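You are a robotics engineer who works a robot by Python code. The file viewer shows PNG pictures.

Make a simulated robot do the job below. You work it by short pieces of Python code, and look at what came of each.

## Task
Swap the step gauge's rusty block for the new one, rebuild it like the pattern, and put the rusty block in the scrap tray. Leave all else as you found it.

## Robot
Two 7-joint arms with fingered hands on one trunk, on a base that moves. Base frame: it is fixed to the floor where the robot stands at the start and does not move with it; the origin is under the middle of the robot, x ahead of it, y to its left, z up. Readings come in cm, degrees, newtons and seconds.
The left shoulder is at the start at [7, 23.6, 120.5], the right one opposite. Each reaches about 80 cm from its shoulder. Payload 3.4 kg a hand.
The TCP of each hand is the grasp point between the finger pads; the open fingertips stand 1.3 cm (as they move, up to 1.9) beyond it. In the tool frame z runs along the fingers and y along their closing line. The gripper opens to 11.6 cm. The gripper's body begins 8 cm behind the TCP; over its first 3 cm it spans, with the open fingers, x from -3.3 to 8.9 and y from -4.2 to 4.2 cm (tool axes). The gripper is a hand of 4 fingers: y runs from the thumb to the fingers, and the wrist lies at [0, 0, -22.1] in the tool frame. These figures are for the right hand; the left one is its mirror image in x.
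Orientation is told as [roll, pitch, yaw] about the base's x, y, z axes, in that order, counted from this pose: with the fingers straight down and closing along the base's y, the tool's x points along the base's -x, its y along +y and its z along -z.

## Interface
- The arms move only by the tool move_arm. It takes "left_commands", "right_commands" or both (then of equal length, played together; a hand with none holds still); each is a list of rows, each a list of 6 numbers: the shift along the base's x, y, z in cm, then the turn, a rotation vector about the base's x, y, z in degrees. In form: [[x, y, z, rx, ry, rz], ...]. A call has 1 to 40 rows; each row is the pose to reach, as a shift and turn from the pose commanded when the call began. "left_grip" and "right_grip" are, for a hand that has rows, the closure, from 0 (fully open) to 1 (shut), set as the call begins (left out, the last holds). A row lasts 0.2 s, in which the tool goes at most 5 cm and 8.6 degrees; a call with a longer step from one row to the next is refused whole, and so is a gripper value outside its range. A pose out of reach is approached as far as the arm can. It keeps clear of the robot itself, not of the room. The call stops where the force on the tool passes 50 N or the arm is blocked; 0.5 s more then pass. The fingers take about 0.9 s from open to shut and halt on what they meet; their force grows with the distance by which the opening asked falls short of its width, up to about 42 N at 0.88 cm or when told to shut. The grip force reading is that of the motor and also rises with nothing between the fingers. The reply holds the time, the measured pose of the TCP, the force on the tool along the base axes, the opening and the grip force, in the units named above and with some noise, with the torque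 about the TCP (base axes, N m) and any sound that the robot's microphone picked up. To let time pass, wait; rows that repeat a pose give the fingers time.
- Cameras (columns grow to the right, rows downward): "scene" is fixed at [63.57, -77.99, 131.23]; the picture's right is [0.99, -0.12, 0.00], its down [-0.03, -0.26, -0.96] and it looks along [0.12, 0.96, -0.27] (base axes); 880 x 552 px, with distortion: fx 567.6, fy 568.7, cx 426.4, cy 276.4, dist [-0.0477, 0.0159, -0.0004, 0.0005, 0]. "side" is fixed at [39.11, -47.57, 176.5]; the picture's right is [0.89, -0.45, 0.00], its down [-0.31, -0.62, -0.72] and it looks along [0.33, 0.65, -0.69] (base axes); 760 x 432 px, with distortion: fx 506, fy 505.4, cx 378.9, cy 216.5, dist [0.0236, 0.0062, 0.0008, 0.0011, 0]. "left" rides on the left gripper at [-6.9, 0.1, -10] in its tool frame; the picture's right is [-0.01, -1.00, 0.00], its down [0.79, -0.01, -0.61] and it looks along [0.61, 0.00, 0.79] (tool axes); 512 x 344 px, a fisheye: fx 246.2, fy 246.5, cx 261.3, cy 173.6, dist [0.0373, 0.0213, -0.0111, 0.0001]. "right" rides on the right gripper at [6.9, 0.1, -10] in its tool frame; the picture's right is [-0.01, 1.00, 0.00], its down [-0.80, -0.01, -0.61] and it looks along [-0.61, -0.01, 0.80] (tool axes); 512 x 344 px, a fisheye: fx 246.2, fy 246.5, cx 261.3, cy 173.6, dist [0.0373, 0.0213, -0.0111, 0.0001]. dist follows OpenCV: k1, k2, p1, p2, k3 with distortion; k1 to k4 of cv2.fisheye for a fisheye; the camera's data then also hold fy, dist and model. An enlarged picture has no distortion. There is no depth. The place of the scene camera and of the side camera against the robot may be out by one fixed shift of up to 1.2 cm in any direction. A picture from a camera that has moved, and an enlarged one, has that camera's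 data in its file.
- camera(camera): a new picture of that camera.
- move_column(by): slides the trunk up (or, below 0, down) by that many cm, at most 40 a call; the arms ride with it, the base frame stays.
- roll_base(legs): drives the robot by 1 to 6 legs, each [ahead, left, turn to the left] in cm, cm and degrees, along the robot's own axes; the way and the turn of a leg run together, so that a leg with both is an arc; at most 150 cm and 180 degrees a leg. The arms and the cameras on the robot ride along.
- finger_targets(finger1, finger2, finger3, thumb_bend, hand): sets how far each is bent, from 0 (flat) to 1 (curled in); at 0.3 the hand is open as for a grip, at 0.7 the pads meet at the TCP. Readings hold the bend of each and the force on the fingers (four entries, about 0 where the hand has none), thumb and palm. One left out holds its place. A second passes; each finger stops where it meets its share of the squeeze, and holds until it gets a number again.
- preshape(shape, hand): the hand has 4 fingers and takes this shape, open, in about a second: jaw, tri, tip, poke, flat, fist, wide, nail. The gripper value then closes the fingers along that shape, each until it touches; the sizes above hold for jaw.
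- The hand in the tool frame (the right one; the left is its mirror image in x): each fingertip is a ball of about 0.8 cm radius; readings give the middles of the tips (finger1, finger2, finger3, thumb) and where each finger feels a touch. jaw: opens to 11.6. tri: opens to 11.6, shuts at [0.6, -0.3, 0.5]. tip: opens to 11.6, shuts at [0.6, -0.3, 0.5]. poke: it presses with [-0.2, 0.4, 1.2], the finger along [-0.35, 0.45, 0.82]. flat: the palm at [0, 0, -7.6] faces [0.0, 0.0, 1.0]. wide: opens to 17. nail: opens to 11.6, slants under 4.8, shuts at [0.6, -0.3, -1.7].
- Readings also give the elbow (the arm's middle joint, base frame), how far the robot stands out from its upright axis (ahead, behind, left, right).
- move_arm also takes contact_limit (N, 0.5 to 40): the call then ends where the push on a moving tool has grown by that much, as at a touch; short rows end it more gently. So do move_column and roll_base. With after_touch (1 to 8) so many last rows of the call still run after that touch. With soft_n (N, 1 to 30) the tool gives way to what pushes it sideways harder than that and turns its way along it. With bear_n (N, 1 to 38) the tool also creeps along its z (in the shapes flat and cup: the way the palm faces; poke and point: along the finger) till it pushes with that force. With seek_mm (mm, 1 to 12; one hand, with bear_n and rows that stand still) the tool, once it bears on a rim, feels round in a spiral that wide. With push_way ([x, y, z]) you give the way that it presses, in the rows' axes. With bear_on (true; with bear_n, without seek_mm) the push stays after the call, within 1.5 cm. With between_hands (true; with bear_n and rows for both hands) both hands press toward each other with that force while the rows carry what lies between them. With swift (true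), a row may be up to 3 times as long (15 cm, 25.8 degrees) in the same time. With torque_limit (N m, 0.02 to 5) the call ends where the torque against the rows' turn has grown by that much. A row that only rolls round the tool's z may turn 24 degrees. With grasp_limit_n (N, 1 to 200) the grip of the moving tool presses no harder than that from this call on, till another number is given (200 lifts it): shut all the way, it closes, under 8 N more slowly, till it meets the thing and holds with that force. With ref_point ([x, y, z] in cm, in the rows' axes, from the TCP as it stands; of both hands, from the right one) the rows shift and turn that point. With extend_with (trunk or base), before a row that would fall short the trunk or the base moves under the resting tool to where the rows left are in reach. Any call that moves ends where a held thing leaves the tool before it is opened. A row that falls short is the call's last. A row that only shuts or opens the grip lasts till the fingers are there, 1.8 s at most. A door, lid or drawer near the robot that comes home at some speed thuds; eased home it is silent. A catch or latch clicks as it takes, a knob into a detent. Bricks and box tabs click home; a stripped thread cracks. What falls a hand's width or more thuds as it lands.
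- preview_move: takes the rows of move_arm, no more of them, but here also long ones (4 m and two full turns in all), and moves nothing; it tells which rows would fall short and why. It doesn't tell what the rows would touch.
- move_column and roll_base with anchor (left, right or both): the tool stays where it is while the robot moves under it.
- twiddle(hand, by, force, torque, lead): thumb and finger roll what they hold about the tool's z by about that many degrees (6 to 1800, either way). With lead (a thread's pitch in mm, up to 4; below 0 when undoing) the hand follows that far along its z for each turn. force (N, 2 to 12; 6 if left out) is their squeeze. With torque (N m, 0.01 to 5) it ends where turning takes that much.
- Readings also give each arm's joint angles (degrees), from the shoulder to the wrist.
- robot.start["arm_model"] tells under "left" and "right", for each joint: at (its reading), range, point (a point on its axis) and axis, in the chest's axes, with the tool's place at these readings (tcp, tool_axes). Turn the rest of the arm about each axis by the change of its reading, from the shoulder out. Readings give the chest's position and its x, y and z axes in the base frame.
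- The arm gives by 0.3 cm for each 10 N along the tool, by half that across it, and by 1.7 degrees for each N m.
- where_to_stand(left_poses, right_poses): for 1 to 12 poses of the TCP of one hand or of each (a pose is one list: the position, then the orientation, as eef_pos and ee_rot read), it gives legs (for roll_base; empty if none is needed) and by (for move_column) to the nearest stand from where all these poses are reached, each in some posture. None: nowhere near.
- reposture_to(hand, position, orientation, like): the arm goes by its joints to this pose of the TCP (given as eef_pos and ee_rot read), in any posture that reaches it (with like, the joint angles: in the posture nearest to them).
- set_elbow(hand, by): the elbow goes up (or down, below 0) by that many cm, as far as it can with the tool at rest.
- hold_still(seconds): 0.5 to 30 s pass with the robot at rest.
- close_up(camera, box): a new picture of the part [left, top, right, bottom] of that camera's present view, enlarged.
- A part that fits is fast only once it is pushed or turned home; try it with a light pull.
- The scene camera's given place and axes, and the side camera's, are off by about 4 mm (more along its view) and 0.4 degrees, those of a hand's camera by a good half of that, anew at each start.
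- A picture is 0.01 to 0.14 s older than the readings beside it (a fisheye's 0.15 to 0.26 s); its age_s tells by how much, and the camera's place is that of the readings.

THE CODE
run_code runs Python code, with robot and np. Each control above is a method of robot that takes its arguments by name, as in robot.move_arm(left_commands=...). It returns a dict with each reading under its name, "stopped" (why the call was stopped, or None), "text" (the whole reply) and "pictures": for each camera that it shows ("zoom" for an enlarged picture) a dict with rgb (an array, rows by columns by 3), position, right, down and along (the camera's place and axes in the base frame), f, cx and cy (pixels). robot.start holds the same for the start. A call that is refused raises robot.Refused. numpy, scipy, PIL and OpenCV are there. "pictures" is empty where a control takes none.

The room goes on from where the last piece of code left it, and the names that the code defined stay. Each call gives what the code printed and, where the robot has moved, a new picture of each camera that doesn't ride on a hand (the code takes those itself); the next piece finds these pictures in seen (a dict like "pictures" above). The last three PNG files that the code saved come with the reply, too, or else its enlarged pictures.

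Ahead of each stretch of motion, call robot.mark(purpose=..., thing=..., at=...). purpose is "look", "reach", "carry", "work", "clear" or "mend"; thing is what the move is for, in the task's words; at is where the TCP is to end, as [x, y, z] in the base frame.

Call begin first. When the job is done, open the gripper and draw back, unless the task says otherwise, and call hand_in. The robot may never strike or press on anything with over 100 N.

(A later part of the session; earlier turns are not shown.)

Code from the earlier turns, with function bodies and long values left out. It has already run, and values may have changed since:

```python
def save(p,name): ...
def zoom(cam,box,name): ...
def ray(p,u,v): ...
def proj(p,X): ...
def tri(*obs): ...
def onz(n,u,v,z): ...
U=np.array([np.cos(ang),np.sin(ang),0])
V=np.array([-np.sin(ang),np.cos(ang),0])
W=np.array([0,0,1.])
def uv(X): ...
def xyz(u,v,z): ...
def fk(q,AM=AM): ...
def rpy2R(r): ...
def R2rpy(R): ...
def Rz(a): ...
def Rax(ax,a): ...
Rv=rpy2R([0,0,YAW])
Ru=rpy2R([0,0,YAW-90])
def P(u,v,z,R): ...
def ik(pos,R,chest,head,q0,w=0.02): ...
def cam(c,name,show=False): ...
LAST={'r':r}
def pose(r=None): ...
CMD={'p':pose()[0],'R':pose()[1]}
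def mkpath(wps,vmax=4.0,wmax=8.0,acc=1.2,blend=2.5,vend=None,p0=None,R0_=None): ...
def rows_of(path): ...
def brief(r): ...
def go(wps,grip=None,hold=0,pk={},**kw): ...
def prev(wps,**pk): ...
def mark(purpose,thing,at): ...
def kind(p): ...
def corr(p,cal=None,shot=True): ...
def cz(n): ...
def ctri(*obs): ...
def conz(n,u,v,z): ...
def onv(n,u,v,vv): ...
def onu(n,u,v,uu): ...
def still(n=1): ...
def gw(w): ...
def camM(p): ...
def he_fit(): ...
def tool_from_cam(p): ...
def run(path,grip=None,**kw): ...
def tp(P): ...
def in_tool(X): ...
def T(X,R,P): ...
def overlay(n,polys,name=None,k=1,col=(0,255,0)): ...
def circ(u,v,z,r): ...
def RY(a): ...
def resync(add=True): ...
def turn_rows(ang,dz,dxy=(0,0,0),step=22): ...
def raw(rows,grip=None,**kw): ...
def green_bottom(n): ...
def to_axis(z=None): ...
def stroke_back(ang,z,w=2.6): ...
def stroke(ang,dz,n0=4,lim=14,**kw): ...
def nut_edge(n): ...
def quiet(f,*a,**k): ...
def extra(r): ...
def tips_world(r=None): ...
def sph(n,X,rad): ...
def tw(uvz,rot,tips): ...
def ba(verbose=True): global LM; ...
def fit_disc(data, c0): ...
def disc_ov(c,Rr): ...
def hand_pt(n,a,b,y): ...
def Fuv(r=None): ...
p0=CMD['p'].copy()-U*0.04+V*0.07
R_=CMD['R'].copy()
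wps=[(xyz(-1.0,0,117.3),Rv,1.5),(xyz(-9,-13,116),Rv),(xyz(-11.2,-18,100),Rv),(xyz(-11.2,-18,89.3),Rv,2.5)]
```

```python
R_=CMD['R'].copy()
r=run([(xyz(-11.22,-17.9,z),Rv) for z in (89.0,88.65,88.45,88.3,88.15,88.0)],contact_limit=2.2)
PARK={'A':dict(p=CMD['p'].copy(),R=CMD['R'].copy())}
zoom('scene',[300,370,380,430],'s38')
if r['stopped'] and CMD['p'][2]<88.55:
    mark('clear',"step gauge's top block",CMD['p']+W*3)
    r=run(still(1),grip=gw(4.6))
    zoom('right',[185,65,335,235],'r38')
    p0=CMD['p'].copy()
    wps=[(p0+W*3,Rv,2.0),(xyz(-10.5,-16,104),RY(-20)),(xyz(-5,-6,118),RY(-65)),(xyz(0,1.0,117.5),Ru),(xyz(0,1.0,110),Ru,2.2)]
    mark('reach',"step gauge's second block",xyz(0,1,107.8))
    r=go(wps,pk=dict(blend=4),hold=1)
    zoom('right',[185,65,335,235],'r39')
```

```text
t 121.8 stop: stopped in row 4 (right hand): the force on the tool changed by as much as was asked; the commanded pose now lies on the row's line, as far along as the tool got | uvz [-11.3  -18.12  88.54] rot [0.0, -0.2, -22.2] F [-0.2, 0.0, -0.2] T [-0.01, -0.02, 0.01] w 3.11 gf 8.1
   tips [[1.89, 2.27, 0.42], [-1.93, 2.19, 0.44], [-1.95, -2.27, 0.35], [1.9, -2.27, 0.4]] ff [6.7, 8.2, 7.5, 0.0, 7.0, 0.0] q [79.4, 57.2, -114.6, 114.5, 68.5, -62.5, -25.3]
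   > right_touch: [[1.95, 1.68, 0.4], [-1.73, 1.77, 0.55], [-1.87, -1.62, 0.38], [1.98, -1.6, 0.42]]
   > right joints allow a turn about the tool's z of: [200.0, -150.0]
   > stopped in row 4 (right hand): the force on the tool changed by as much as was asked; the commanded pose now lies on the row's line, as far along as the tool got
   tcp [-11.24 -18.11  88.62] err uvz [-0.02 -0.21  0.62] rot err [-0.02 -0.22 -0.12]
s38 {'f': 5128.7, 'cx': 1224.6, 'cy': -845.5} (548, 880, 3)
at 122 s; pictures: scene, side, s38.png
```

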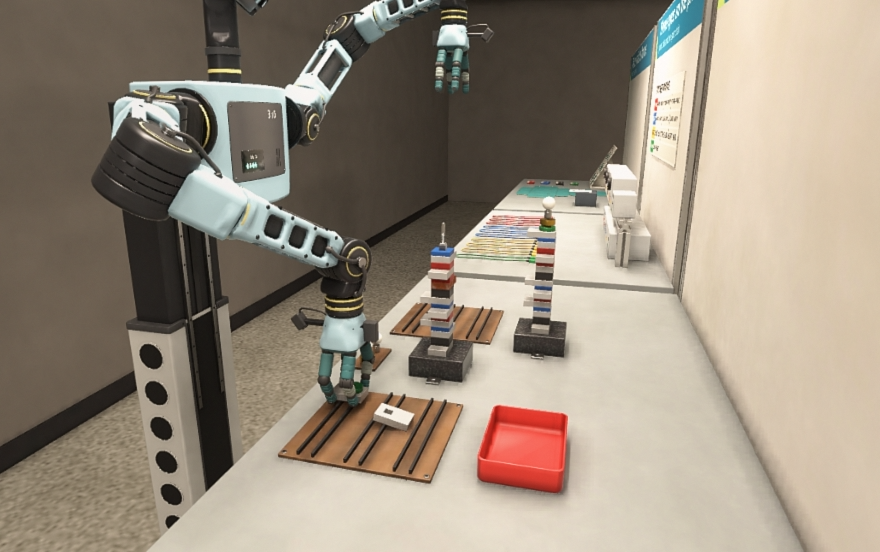

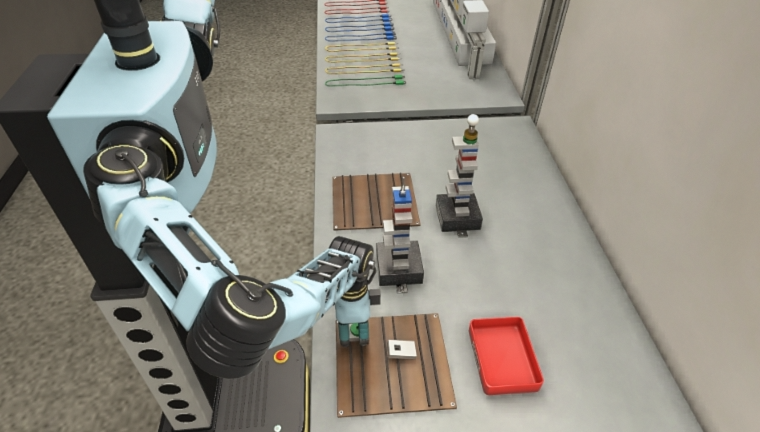

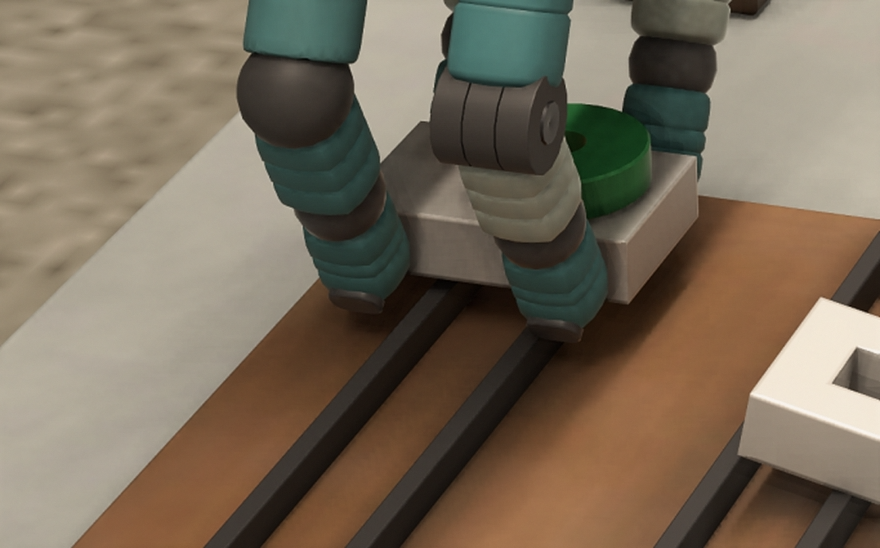

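```python
print(onv('s38',628,304,-19.8),onv('s38',626,242,-19.8),onv('s38',697,157,-16.4))
print([ctri(('s_new',*a),('d_tray',*b)) for a,b in [((156,42),(92,81)),((229,52),(125,79)),((392,74),(197,74)),((468,84),(230,72)),((637,107),(302,68)),((716,117),(334,66)),((104,480),(226,363)),((197,495),(264,360)),((404,530),(346,354))]])
mark('clear',"step gauge's top block",CMD['p']+W*3)
r=run(still(1),grip=gw(4.6))
zoom('right',[185,65,335,235],'r38')
p0=CMD['p'].copy()
wps=[(p0+W*3,Rv,2.0),(xyz(-10.5,-16,104),RY(-20)),(xyz(-5,-6,118),RY(-65)),(xyz(0,1.0,117.5),Ru),(xyz(0,1.0,110),Ru,2.2)]
mark('reach',"step gauge's second block",xyz(0,1,107.8))
r=go(wps,pk=dict(blend=4),hold=1)
zoom('right',[185,65,335,235],'r39')
zoom('scene',[300,370,380,430],'s39')
```

```text
[ -8.38 -19.8   87.59] [ -8.38 -19.8   88.79] [ -8.36 -16.4   88.77]
[(array([-12.1 , -14.09,  87.18]), [0.04, 0.04]), (array([ -9.91, -14.1 ,  87.17]), [0.05, 0.05]), (array([ -5.12, -14.05,  87.14]), [0.04, 0.04]), (array([ -2.91, -14.07,  87.15]), [0.04, 0.04]), (array([  1.92, -14.15,  87.18]), [0.03, 0.03]), (array([  4.09, -14.13,  87.17]), [0.06, 0.06]), (array([ -5.14, -34.08,  87.15]), [0.05, 0.05]), (array([ -2.94, -34.07,  87.16]), [0.05, 0.05]), (array([  1.85, -34.07,  87.14]), [0.06, 0.06])]
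t 123.5 stop: None | uvz [-11.33 -18.08  88.53] rot [-0.1, -0.2, -22.2] F [0.9, -1.1, 0.7] T [0.0, 0.0, -0.03] w 4.62 gf 0.1
   tips [[1.9, 3.13, 0.43], [-1.94, 3.19, 0.37], [-1.94, -3.02, 0.53], [1.92, -3.05, 0.5]] ff [0.1, 0.7, 0.4, 0.0, 0.1, 0.0] q [79.3, 57.1, -114.6, 114.5, 68.4, -62.6, -25.1]
   > right_mean force: [-0.02, -0.07, 0.07]
   > right_touch: [-, [-1.41, 3.41, 1.27], [-1.35, -3.45, 1.37], -]
   > right joints allow a turn about the tool's z of: [200.0, -150.0]
   tcp [-11.23 -18.12  88.6 ] err uvz [ 0.   -0.01 -0.02] rot err [-0.1   0.03  0.03]
r38 {'f': 689.1, 'cx': 260.0, 'cy': 331.6} (512, 512, 3)
t 128.4 stop: None | uvz [  0.25   1.17 109.89] rot [0.0, 0.0, -111.7] F [0.5, 0.2, 0.9] T [0.02, 0.0, -0.01] w 4.59 gf 0.0
   tips [[1.9, 3.13, 0.43], [-1.98, 3.04, 0.46], [-1.94, -3.02, 0.53], [1.92, -3.05, 0.5]] ff [0.0, 0.0, 0.0, 0.0, 0.2, 0.1] q [100.2, 18.9, -99.4, 84.7, 100.1, -84.8, 64.8]
   > right joints allow a turn about the tool's z of: [110.0, -230.0]
   tcp [  0.16   1.12 109.93] err uvz [ 0.16  0.12 -0.07] rot err [-0.05 -0.01  0.38]
r39 {'f': 689.1, 'cx': 260.0, 'cy': 331.6} (512, 512, 3)
s39 {'f': 5128.7, 'cx': 1224.6, 'cy': -845.5} (548, 880, 3)
at 128 s; pictures: scene, side, r38.png, r39.png, s39.png
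```

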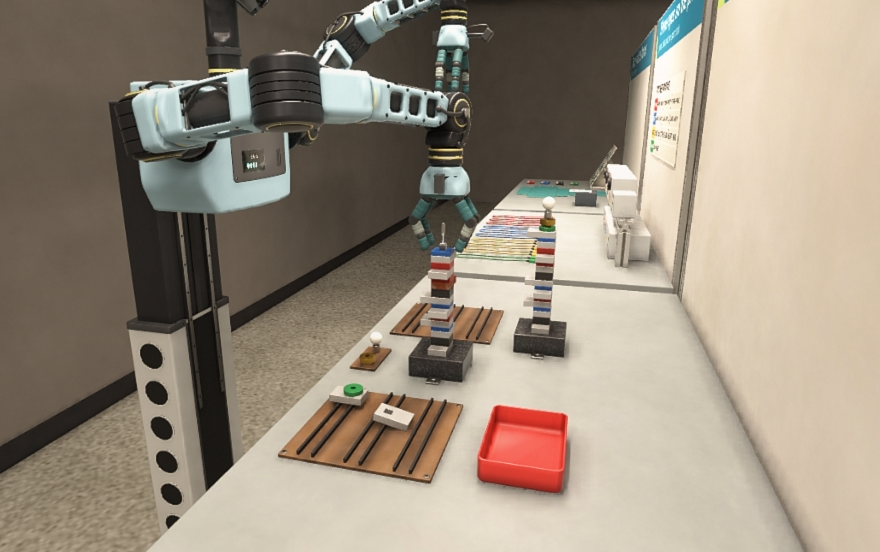

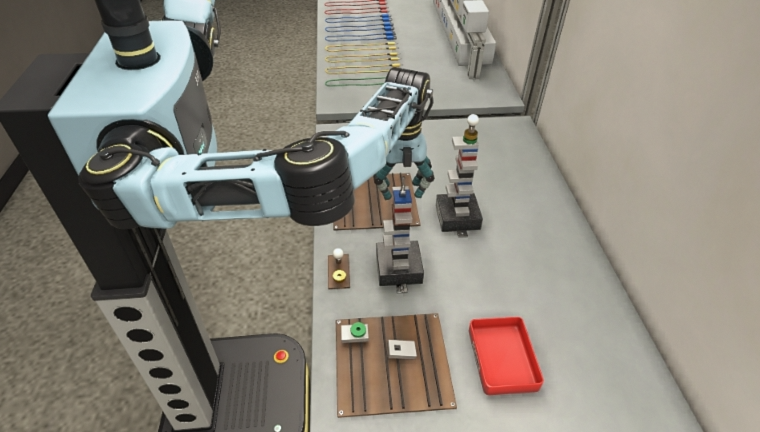

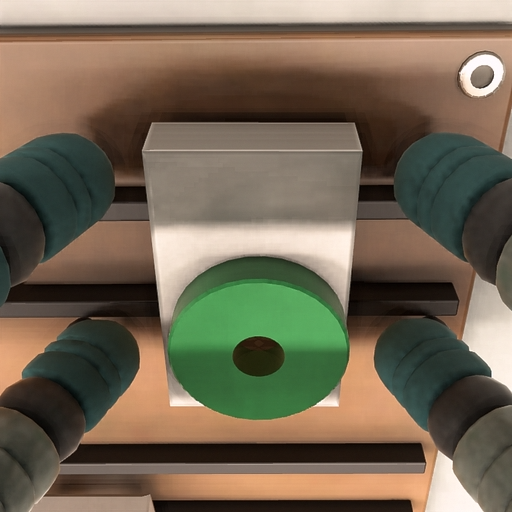

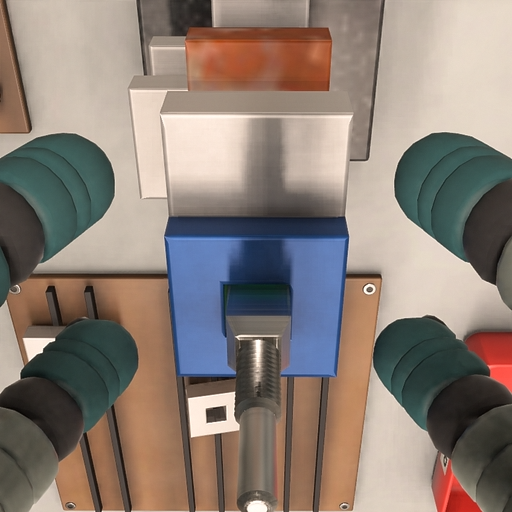

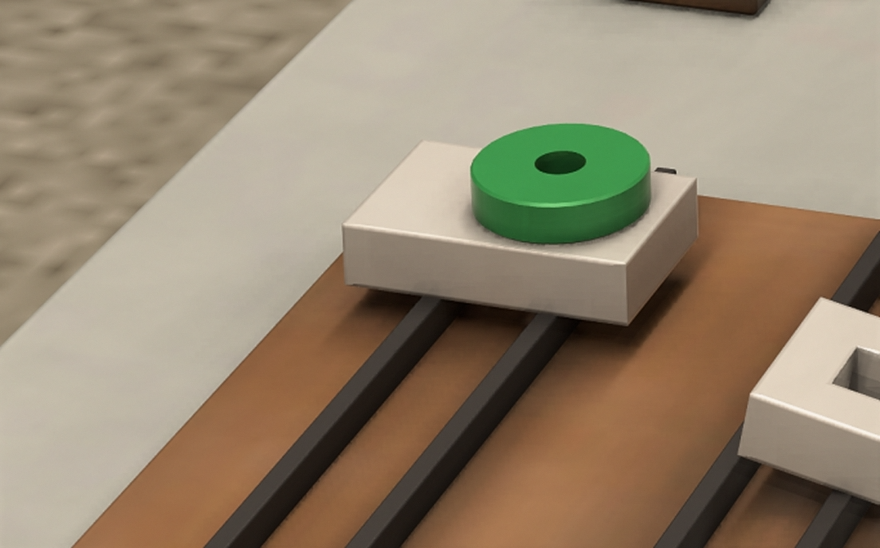

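```python
t=xyz(0,1.0,107.8)
r=go([(t,Ru)],pk=dict(vmax=1.5))
r=run([(t,Ru)]*5,grip=1.0,grasp_limit_n=8)
zoom('right',[185,65,335,235],'r40')
PH=in_tool(xyz(0,0,106.67));print('hole bottom in tool',PH)
p0=CMD['p'].copy();R_=CMD['R'].copy()
mark('carry',"step gauge's second block and blue spacer",xyz(-11,-25.5,88.3))
r=run([(p0+W*z,R_) for z in (.15,.45,.85,1.25,1.6,1.6)],contact_limit=6)
print(Fuv())
zoom('right',[185,65,335,235],'r41')
zoom('scene',[412,220,472,265],'s41')
```

```text
t 129.4 stop: None | uvz [ -0.22   0.88 108.03] rot [0.1, -0.1, -112.2] F [-1.1, -0.5, 0.0] T [0.02, 0.02, 0.0] w 4.59 gf 0.0
   tips [[1.9, 3.13, 0.43], [-1.98, 3.04, 0.46], [-1.94, -3.02, 0.53], [1.92, -3.05, 0.5]] ff [0.0, 0.1, 0.1, 0.1, 0.0, 0.0] q [98.4, 19.6, -100.4, 85.9, 98.4, -83.1, 65.9]
   > right joints allow a turn about the tool's z of: [110.0, -230.0]
   tcp [ -0.18   0.88 107.98] err uvz [-0.18 -0.12  0.18] rot err [-0.08 -0.03 -0.07]
t 130.9 stop: None | uvz [  0.04   1.04 107.76] rot [0.1, -0.1, -112.2] F [0.5, -0.3, -0.4] T [-0.01, -0.06, -0.01] w 3.04 gf 8.3
   tips [[1.9, 2.24, 0.4], [-1.9, 2.31, 0.45], [-1.89, -2.22, 0.35], [1.86, -2.19, 0.43]] ff [7.0, 7.2, 6.4, 0.0, 7.6, 0.0] q [98.0, 19.1, -100.5, 85.1, 98.1, -82.8, 65.6]
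   > right_mean force: [-0.33, 0.02, 0.27]
   > right_touch: [[1.86, 1.88, 0.44], [-1.81, 1.77, 0.45], [-1.87, -1.76, 0.32], [1.94, -1.57, 0.41]]
   > right joints allow a turn about the tool's z of: [110.0, -230.0]
   tcp [  0.09   1.05 107.7 ] err uvz [ 0.09  0.05 -0.1 ] rot err [-0.03 -0.06 -0.07]
r40 {'f': 689.1, 'cx': 260.0, 'cy': 331.6} (512, 512, 3)
hole bottom in tool [-1.045 -0.092  1.031]
t 132.4 stop: None | uvz [ -0.02   1.13 109.28] rot [0.1, -0.1, -112.2] F [-0.1, -0.3, -1.2] T [-0.01, 0.0, -0.04] w 3.04 gf 8.0
   tips [[1.9, 2.24, 0.4], [-1.9, 2.31, 0.45], [-1.89, -2.22, 0.35], [1.86, -2.19, 0.43]] ff [6.9, 7.3, 6.5, 0.1, 7.5, 0.0] q [99.3, 19.2, -99.2, 85.1, 99.1, -84.6, 65.6]
   > right_touch: [[1.91, 1.8, 0.43], [-1.78, 1.71, 0.4], [-1.91, -1.72, 0.36], [1.89, -1.61, 0.44]]
   > right joints allow a turn about the tool's z of: [110.0, -230.0]
   tcp [ -0.01   1.09 109.32] err uvz [-0.11  0.04  0.02] rot err [-0.03 -0.05 -0.07]
[ 0.02 -0.32 -1.2 ]
r41 {'f': 689.1, 'cx': 260.0, 'cy': 331.6} (512, 512, 3)
s41 {'f': 6926.3, 'cx': 249.2, 'cy': 687.2} (548, 880, 3)
at 132 s; pictures: scene, side, r40.png, r41.png, s41.png
```

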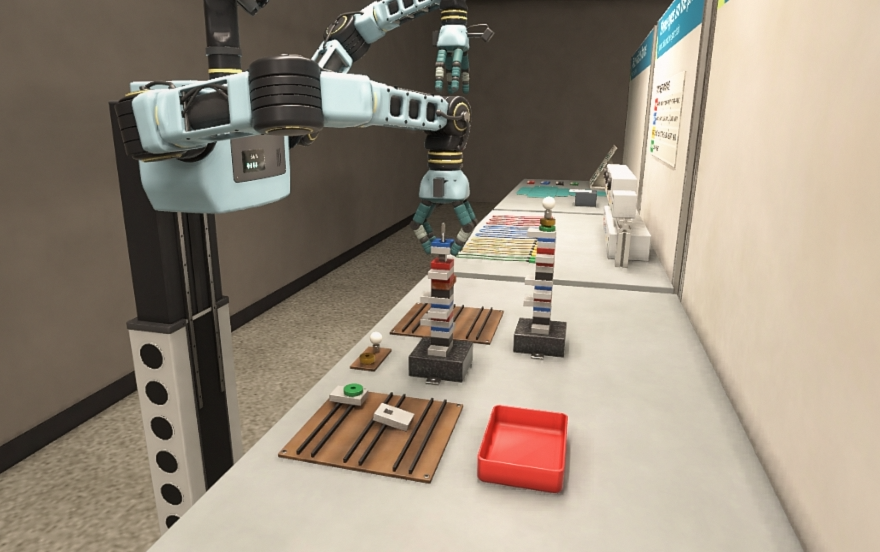

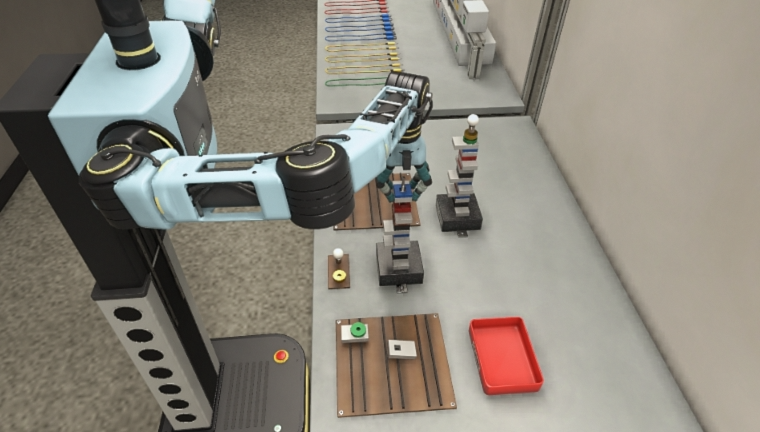

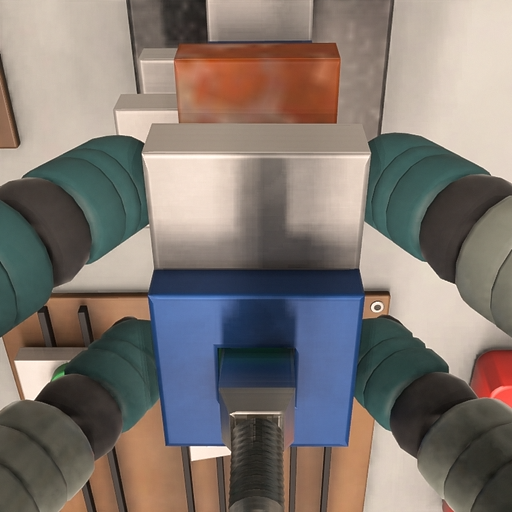

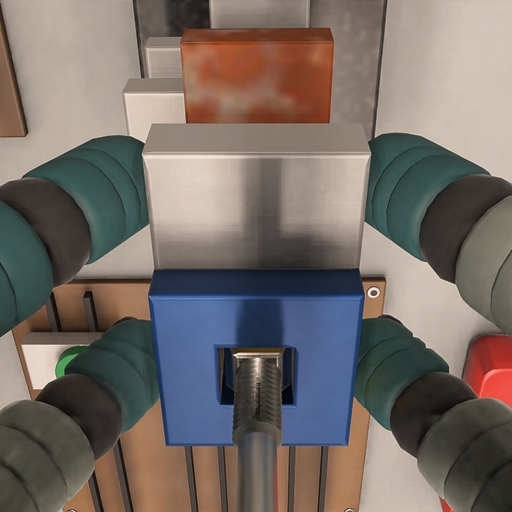

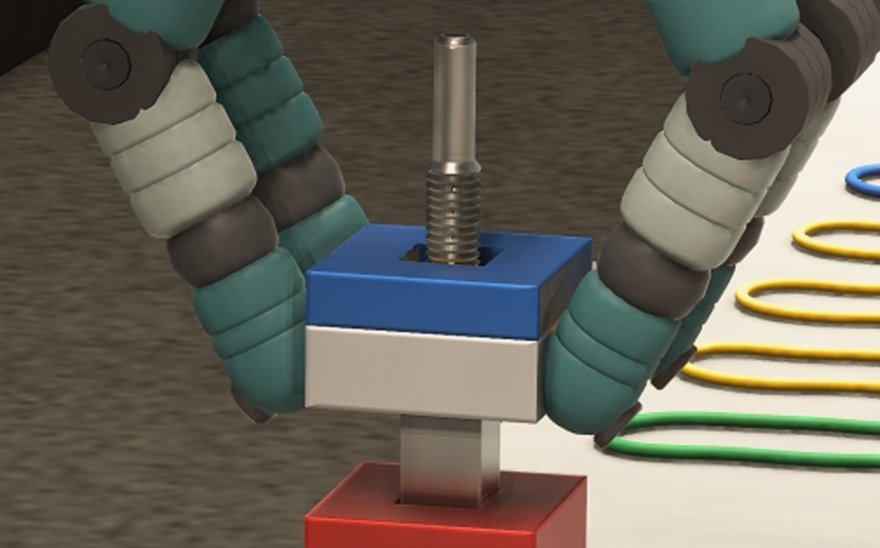

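```python
r=run([(xyz(0.02,1.04,z),Ru) for z in np.arange(109.8,115.1,0.5)],contact_limit=4)
assert not r['stopped']
zoom('right',[185,65,335,235],'r42')
wps=[(xyz(0,1.0,117.3),Ru,1.5),(xyz(-8.5,-18,115),Ru),(xyz(-11.0,-25.6,100),Ru),(xyz(-11.0,-25.6,89.0),Ru,2.5)]
r=go(wps,pk=dict(blend=5,vmax=3.4,acc=.9))
zoom('right',[185,65,335,235],'r43')
zoom('scene',[285,385,365,445],'s43')
```

```text
t 135.1 stop: None | uvz [  0.13   1.05 114.86] rot [0.1, -0.1, -112.2] F [1.0, -0.6, -1.2] T [-0.03, -0.01, -0.02] w 3.04 gf 8.4
   tips [[1.9, 2.24, 0.4], [-1.9, 2.31, 0.45], [-1.89, -2.22, 0.35], [1.86, -2.19, 0.43]] ff [7.0, 7.1, 6.7, 0.1, 7.5, 0.0] q [104.0, 18.9, -96.1, 83.2, 103.2, -90.0, 64.4]
   > right_touch: [[1.91, 1.82, 0.44], [-1.83, 1.72, 0.46], [-1.91, -1.8, 0.38], [1.89, -1.63, 0.35]]
   > right joints allow a turn about the tool's z of: [110.0, -230.0]
   tcp [  0.14   1.05 114.81] err uvz [0.12 0.01 0.01] rot err [-0.08 -0.03 -0.07]
r42 {'f': 689.1, 'cx': 260.0, 'cy': 331.6} (512, 512, 3)
t 140.4 stop: None | uvz [-11.14 -25.68  89.05] rot [-0.1, 0.3, -111.8] F [0.0, 0.1, -1.2] T [0.0, -0.01, 0.02] w 3.04 gf 7.8
   tips [[1.9, 2.24, 0.4], [-1.89, 2.3, 0.36], [-1.89, -2.22, 0.35], [1.86, -2.19, 0.43]] ff [7.3, 7.0, 7.0, 0.0, 7.2, 0.1] q [79.9, 69.4, -114.5, 113.1, 71.8, -60.5, 49.6]
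   > right_touch: [[1.88, 1.74, 0.46], [-1.89, 1.75, 0.39], [-1.87, -1.65, 0.42], [1.88, -1.63, 0.39]]
   > right joints allow a turn about the tool's z of: [120.0, -220.0]
   tcp [-11.1  -25.64  89.03] err uvz [-0.1  -0.04  0.03] rot err [0.26 0.1  0.29]
r43 {'f': 689.1, 'cx': 260.0, 'cy': 331.6} (512, 512, 3)
s43 {'f': 5114.3, 'cx': 1359.3, 'cy': -979.7} (548, 880, 3)
at 140 s; pictures: scene, side, r42.png, r43.png, s43.png
```

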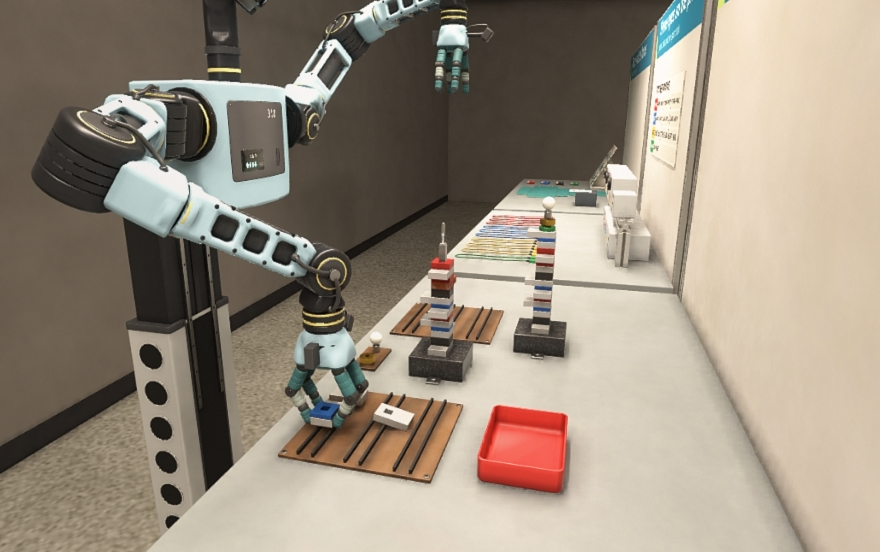

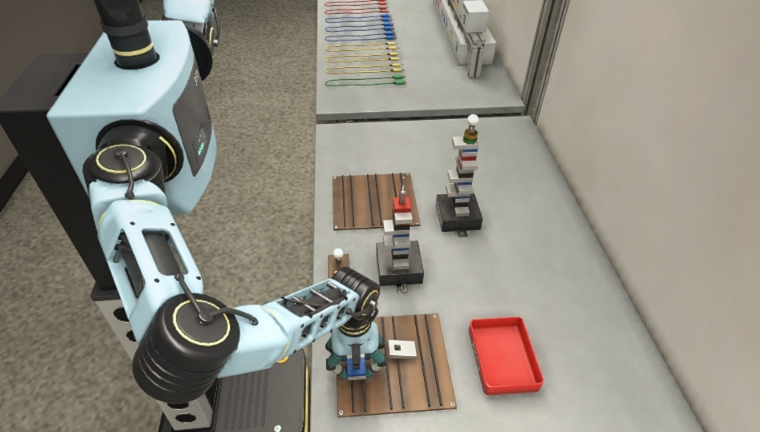

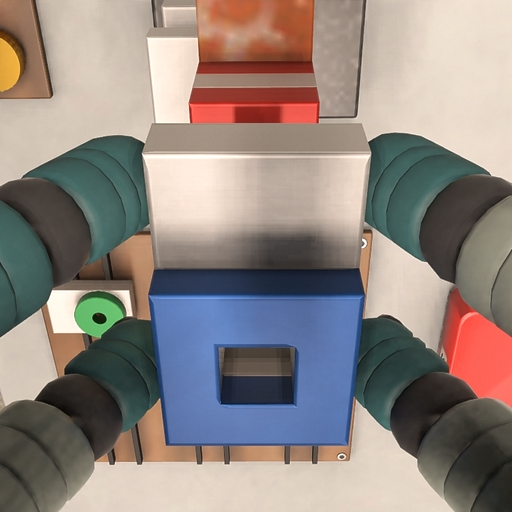

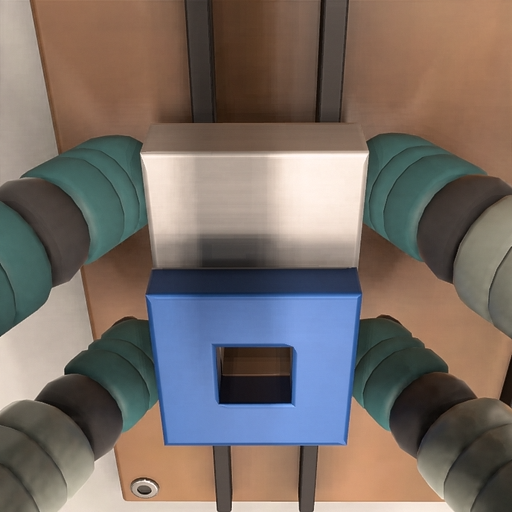

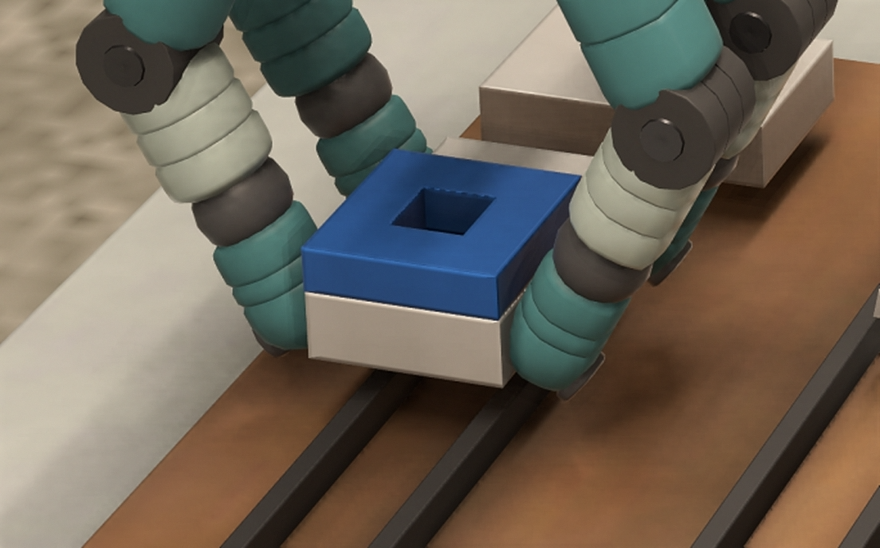

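```python
r=run([(xyz(-11.0,-25.6,z),Ru) for z in (88.7,88.45,88.3,88.15,88.0,87.85)],contact_limit=2.2)
PARK['B']=dict(p=CMD['p'].copy(),R=CMD['R'].copy())
assert r['stopped'] and CMD['p'][2]<88.4
mark('clear',"step gauge's second block",CMD['p']+W*3)
r=run(still(1),grip=gw(4.6))
zoom('right',[185,65,335,235],'r44')
p0=CMD['p'].copy()
R3=Rax(U,8.5)@Ru
print('tool z',R3[:,2]@V,'tool x',R3[:,0]@V)
PA=np.array([1.88,0,0.43])
wps=[(p0+W*3,Ru,2.0),(xyz(-10,-22,103),Ru),(xyz(-3,-9,117),R3),(T(xyz(0,-1.0,115),R3,PA),R3),(T(xyz(0,-1.0,107.3),R3,PA),R3,2.2)]
prev(wps,blend=4)
mark('reach',"step gauge's third block",T(xyz(0,-1.0,104.9),R3,PA))
r=go(wps,pk=dict(blend=4),hold=1)
print(tp(PA),'stud in tool',in_tool(xyz(0,0,113.46)))
zoom('right',[185,65,335,235],'r45')
zoom('scene',[390,185,480,285],'s45')
```

```text
t 142.0 stop: stopped in row 6 (right hand): the force on the tool changed by as much as was asked; the commanded pose now lies on the row's line, as far along as the tool got | uvz [-10.88 -25.6   88.22] rot [0.2, 0.4, -112.5] F [0.1, 0.5, -0.2] T [0.07, 0.0, 0.0] w 2.87 gf 7.5
   tips [[1.9, 2.24, 0.4], [-1.89, 2.3, 0.36], [-1.89, -2.22, 0.35], [1.89, -2.24, 0.57]] ff [7.5, 7.3, 7.6, 0.1, 7.5, 0.0] q [79.4, 68.6, -115.1, 112.1, 71.3, -59.1, 50.4]
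   > right_touch: [[1.96, 1.71, 0.39], [-1.92, 1.69, 0.43], [-1.88, -1.69, 0.35], [1.92, -1.66, 0.52]]
   > right joints allow a turn about the tool's z of: [120.0, -220.0]
   > stopped in row 6 (right hand): the force on the tool changed by as much as was asked; the commanded pose now lies on the row's line, as far along as the tool got
   tcp [-10.85 -25.58  88.25] err uvz [0.15 0.02 0.4 ] rot err [ 0.41 -0.25 -0.32]
t 143.0 stop: None | uvz [-10.95 -25.5   88.33] rot [0.3, 0.4, -112.5] F [-0.2, -1.5, -0.5] T [0.02, -0.03, 0.0] w 4.59 gf 0.1
   tips [[1.92, 3.11, 0.53], [-1.9, 3.11, 0.51], [-1.85, -3.13, 0.51], [1.99, -3.12, 0.52]] ff [0.0, 0.0, 0.1, 0.0, 0.0, 0.0] q [79.3, 68.5, -115.1, 112.1, 71.1, -59.1, 50.7]
   > right_mean force: [-0.01, -0.02, 0.22]
   > right joints allow a turn about the tool's z of: [120.0, -220.0]
   tcp [-10.98 -25.51  88.29] err uvz [-0.13  0.07  0.04] rot err [-0.05 -0.04 -0.01]
r44 {'f': 689.1, 'cx': 260.0, 'cy': 331.6} (512, 512, 3)
tool z 0.14780941112961066 tool x 0.9890158633619169
every row is in reach
right fingertips at the last pose, as now bent (base frame): [[81.0, 17.5, 107.2], [79.6, 14.0, 106.6], [73.9, 16.3, 106.6], [75.3, 19.8, 107.2]]
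t 147.9 stop: None | uvz [  0.15  -2.78 107.34] rot [-0.3, 8.2, -112.1] F [0.3, 0.8, 0.1] T [-0.02, 0.03, -0.03] w 4.59 gf 0.0
   tips [[1.92, 3.11, 0.53], [-1.9, 3.11, 0.51], [-1.85, -3.13, 0.51], [1.99, -3.12, 0.52]] ff [0.0, 0.0, 0.0, 0.1, 0.0, 0.1] q [93.5, 32.2, -96.1, 92.9, 96.9, -78.4, 60.4]
   > right joints allow a turn about the tool's z of: [110.0, -230.0]
   tcp [  0.17  -2.83 107.32] err uvz [ 0.17  0.09 -0.13] rot err [-0.28  0.22  0.04]
[  0.16  -0.91 107.16] stud in tool [ 3.682 -0.187 -5.669]
r45 {'f': 689.1, 'cx': 260.0, 'cy': 331.6} (512, 512, 3)
s45 {'f': 3115.9, 'cx': 392.7, 'cy': 501.3} (548, 880, 3)
at 148 s; pictures: scene, side, r44.png, r45.png, s45.png
```

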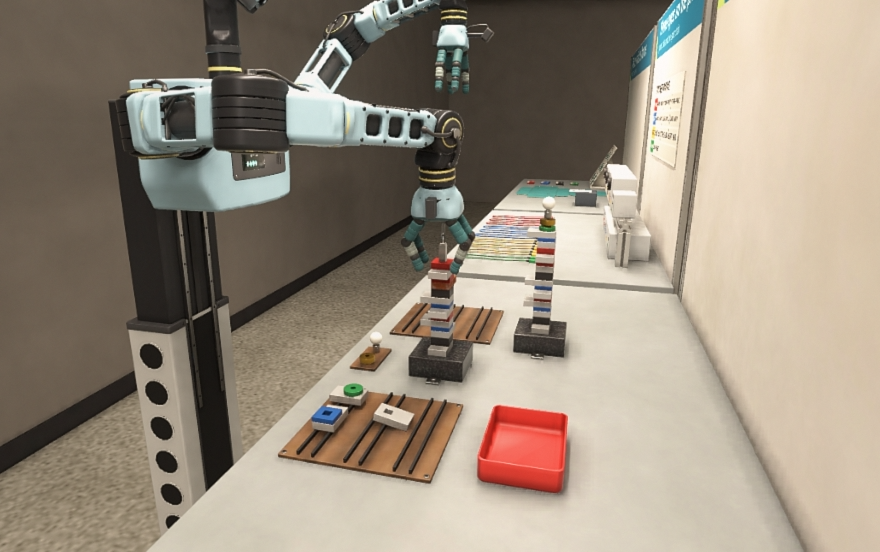

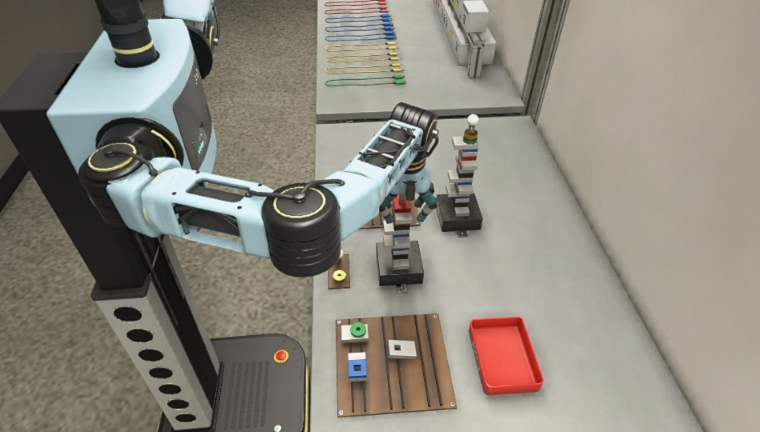

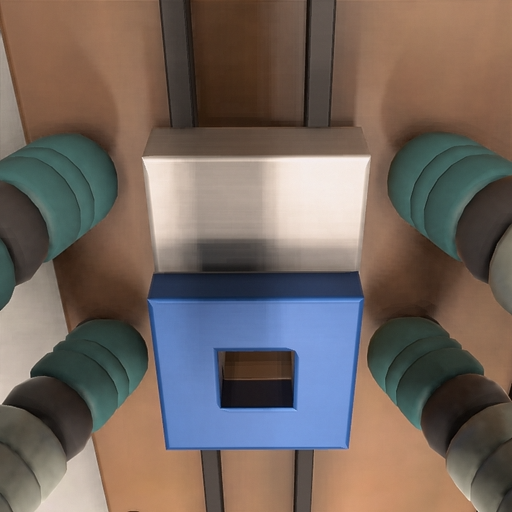

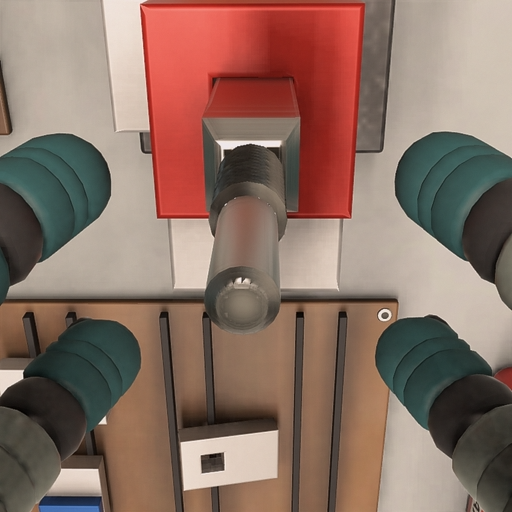

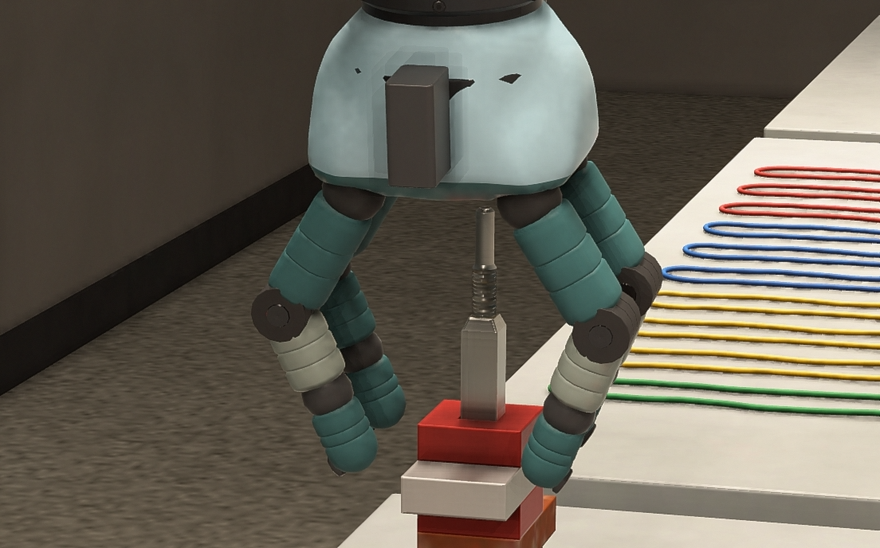

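```python
t=T(xyz(0,-0.95,104.93),R3,PA)
path=mkpath([(t,R3)],vmax=0.5)
r=run(path,contact_limit=3)
assert not r['stopped']
print(tp(PA))
r=run([(t,R3)]*7,grip=1.0,grasp_limit_n=8)
print(tp(PA),'stud in tool',in_tool(xyz(0,0,113.46)))
zoom('right',[185,20,335,200],'r46')
zoom('scene',[410,245,475,300],'s46')
```

```text
t 149.4 stop: None | uvz [  0.    -3.03 105.31] rot [0.2, 8.3, -112.0] F [1.0, 0.5, 0.4] T [-0.01, -0.04, -0.01] w 4.59 gf 0.1
   tips [[1.92, 3.11, 0.53], [-1.9, 3.11, 0.51], [-1.85, -3.13, 0.51], [1.99, -3.12, 0.52]] ff [0.0, 0.1, 0.1, 0.0, 0.0, 0.0] q [91.5, 32.7, -97.1, 93.6, 94.6, -76.2, 60.7]
   > right joints allow a turn about the tool's z of: [110.0, -230.0]
   tcp [  0.03  -3.01 105.39] err uvz [ 0.03 -0.13  0.31] rot err [-0.25 -0.17  0.09]
[  0.02  -1.08 105.24]
t 151.5 stop: None | uvz [ -0.04  -2.93 104.96] rot [0.0, 8.7, -112.0] F [-0.3, 0.5, 0.2] T [-0.02, 0.0, -0.01] w 1.92 gf 7.5
   tips [[1.89, 2.62, 0.56], [-1.8, 0.71, 0.41], [-1.94, -0.68, 0.49], [1.94, -2.31, 0.56]] ff [0.6, 0.0, 0.0, 0.1, 0.7, 0.1] q [90.9, 32.6, -97.1, 93.4, 94.6, -75.7, 60.5]
   > right_mean force: [-0.11, -0.03, -0.07]
   > right_touch: [[2.01, 1.77, 0.46], -, -, [1.84, -1.68, 0.5]]
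   > right joints allow a turn about the tool's z of: [110.0, -230.0]
   tcp [ -0.11  -2.91 104.97] err uvz [-0.11 -0.03 -0.11] rot err [ 0.18 -0.    0.11]
[ -0.11  -0.98 104.82] stud in tool [ 4.155  0.112 -7.959]
r46 {'f': 611.3, 'cx': 259.7, 'cy': 444.1} (512, 512, 3)
s46 {'f': 5672.8, 'cx': 279.0, 'cy': 313.0} (548, 880, 3)
at 151 s; pictures: scene, side, r46.png, s46.png
```

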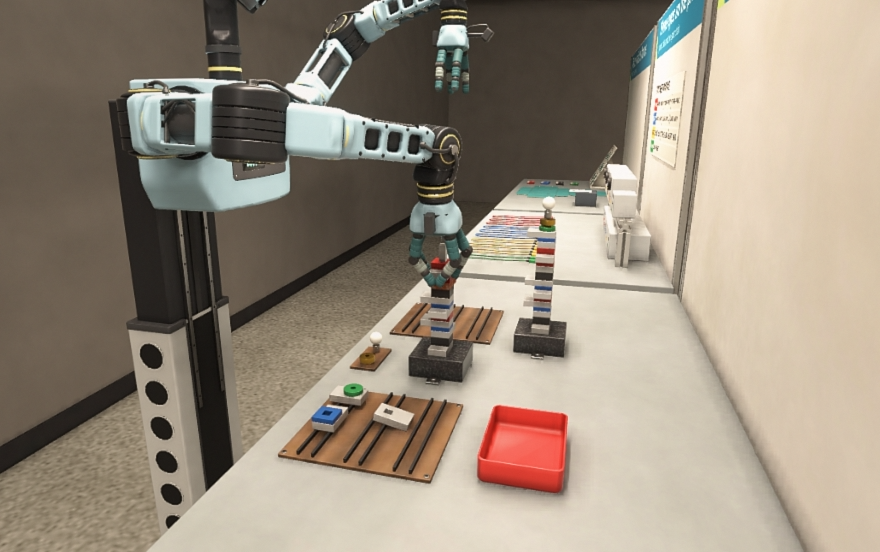

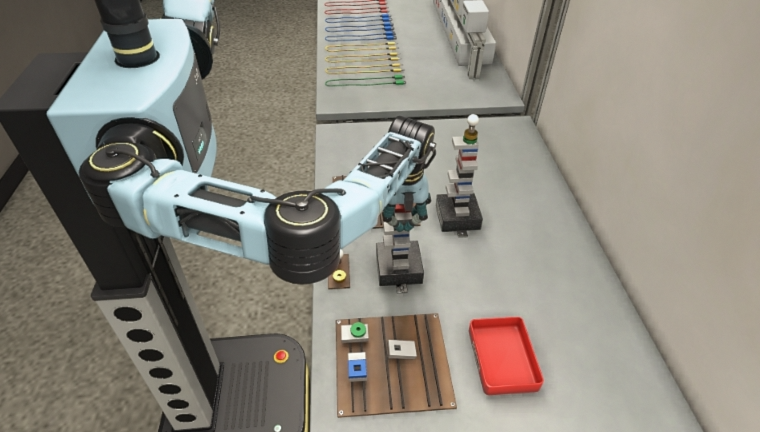

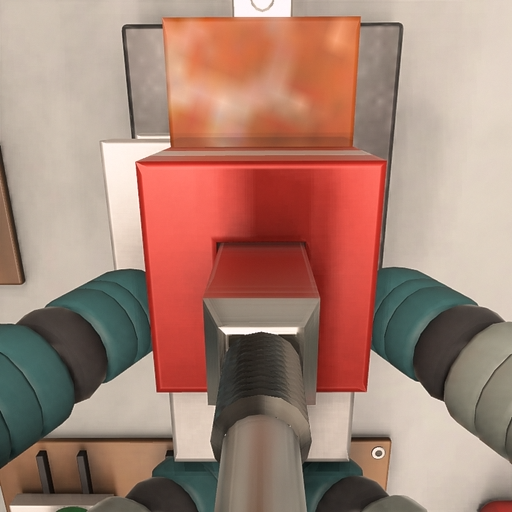

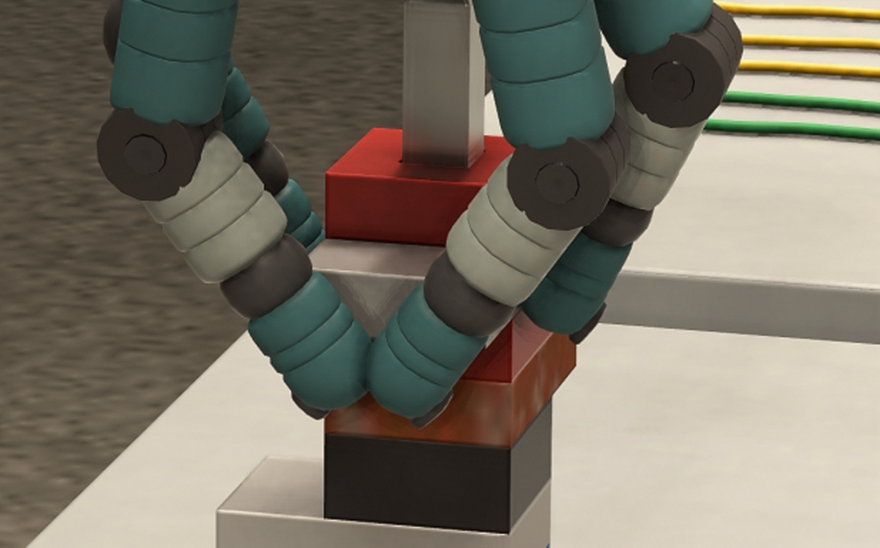

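```python
r=run([(t,R3)]*3)
assert min(r['right_finger forces'][0],r['right_finger forces'][4])>4
zoom('right',[185,20,335,200],'r47')
PH=in_tool(xyz(0,0,104.27));print('hole bottom in tool',PH,tp(PA))
p0=CMD['p'].copy();R_=CMD['R'].copy()
mark('carry',"step gauge's third block and red spacer",T(xyz(-4.02,-31.5,87.8),R3,PA))
r=run([(p0+W*z,R_) for z in (.15,.45,.85,1.25,1.6,1.6)],contact_limit=5)
print(Fuv())
zoom('right',[185,20,335,200],'r48')
zoom('scene',[410,235,475,290],'s48')
```

```text
t 152.2 stop: None | uvz [ -0.03  -2.93 104.93] rot [0.0, 8.7, -112.0] F [0.2, 0.7, 0.1] T [-0.02, 0.0, 0.02] w 2.05 gf 7.8
   tips [[1.86, 2.43, 0.38], [-1.91, 0.62, 0.36], [-1.81, -0.55, 0.33], [1.97, -2.14, 0.39]] ff [6.8, 0.1, 0.0, 0.0, 6.9, 0.0] q [90.9, 32.6, -97.1, 93.4, 94.5, -75.6, 60.5]
   > right_mean force: [0.21, -0.26, -0.08]
   > right_touch: [[1.92, 1.79, 0.37], -, -, [1.92, -1.61, 0.42]]
   > right joints allow a turn about the tool's z of: [110.0, -230.0]
   tcp [ -0.1   -2.9  104.93] err uvz [-0.1  -0.03 -0.15] rot err [ 0.17 -0.    0.11]
r47 {'f': 611.3, 'cx': 259.7, 'cy': 444.1} (512, 512, 3)
hole bottom in tool [2.768 0.102 1.091] [ -0.1   -0.98 104.79]
t 153.7 stop: None | uvz [ -0.12  -2.83 106.54] rot [0.0, 8.7, -112.0] F [0.0, -0.2, -1.7] T [-0.02, -0.02, 0.0] w 2.03 gf 8.0
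   tips [[1.86, 2.43, 0.38], [-1.91, 0.62, 0.36], [-1.81, -0.55, 0.33], [1.97, -2.14, 0.39]] ff [6.8, 0.0, 0.1, 0.0, 6.7, 0.0] q [92.6, 32.7, -96.2, 93.7, 96.0, -77.4, 60.7]
   > right_touch: [[1.89, 1.82, 0.41], -, -, [1.92, -1.54, 0.38]]
   > right joints allow a turn about the tool's z of: [110.0, -230.0]
   tcp [ -0.06  -2.83 106.57] err uvz [0.03 0.07 0.04] rot err [ 0.02  0.02 -0.08]
[ 0.08 -0.19 -1.7 ]
r48 {'f': 611.3, 'cx': 259.7, 'cy': 444.1} (512, 512, 3)
s48 {'f': 5664.0, 'cx': 279.3, 'cy': 412.5} (548, 880, 3)
at 154 s; pictures: scene, side, r47.png, r48.png, s48.png
```

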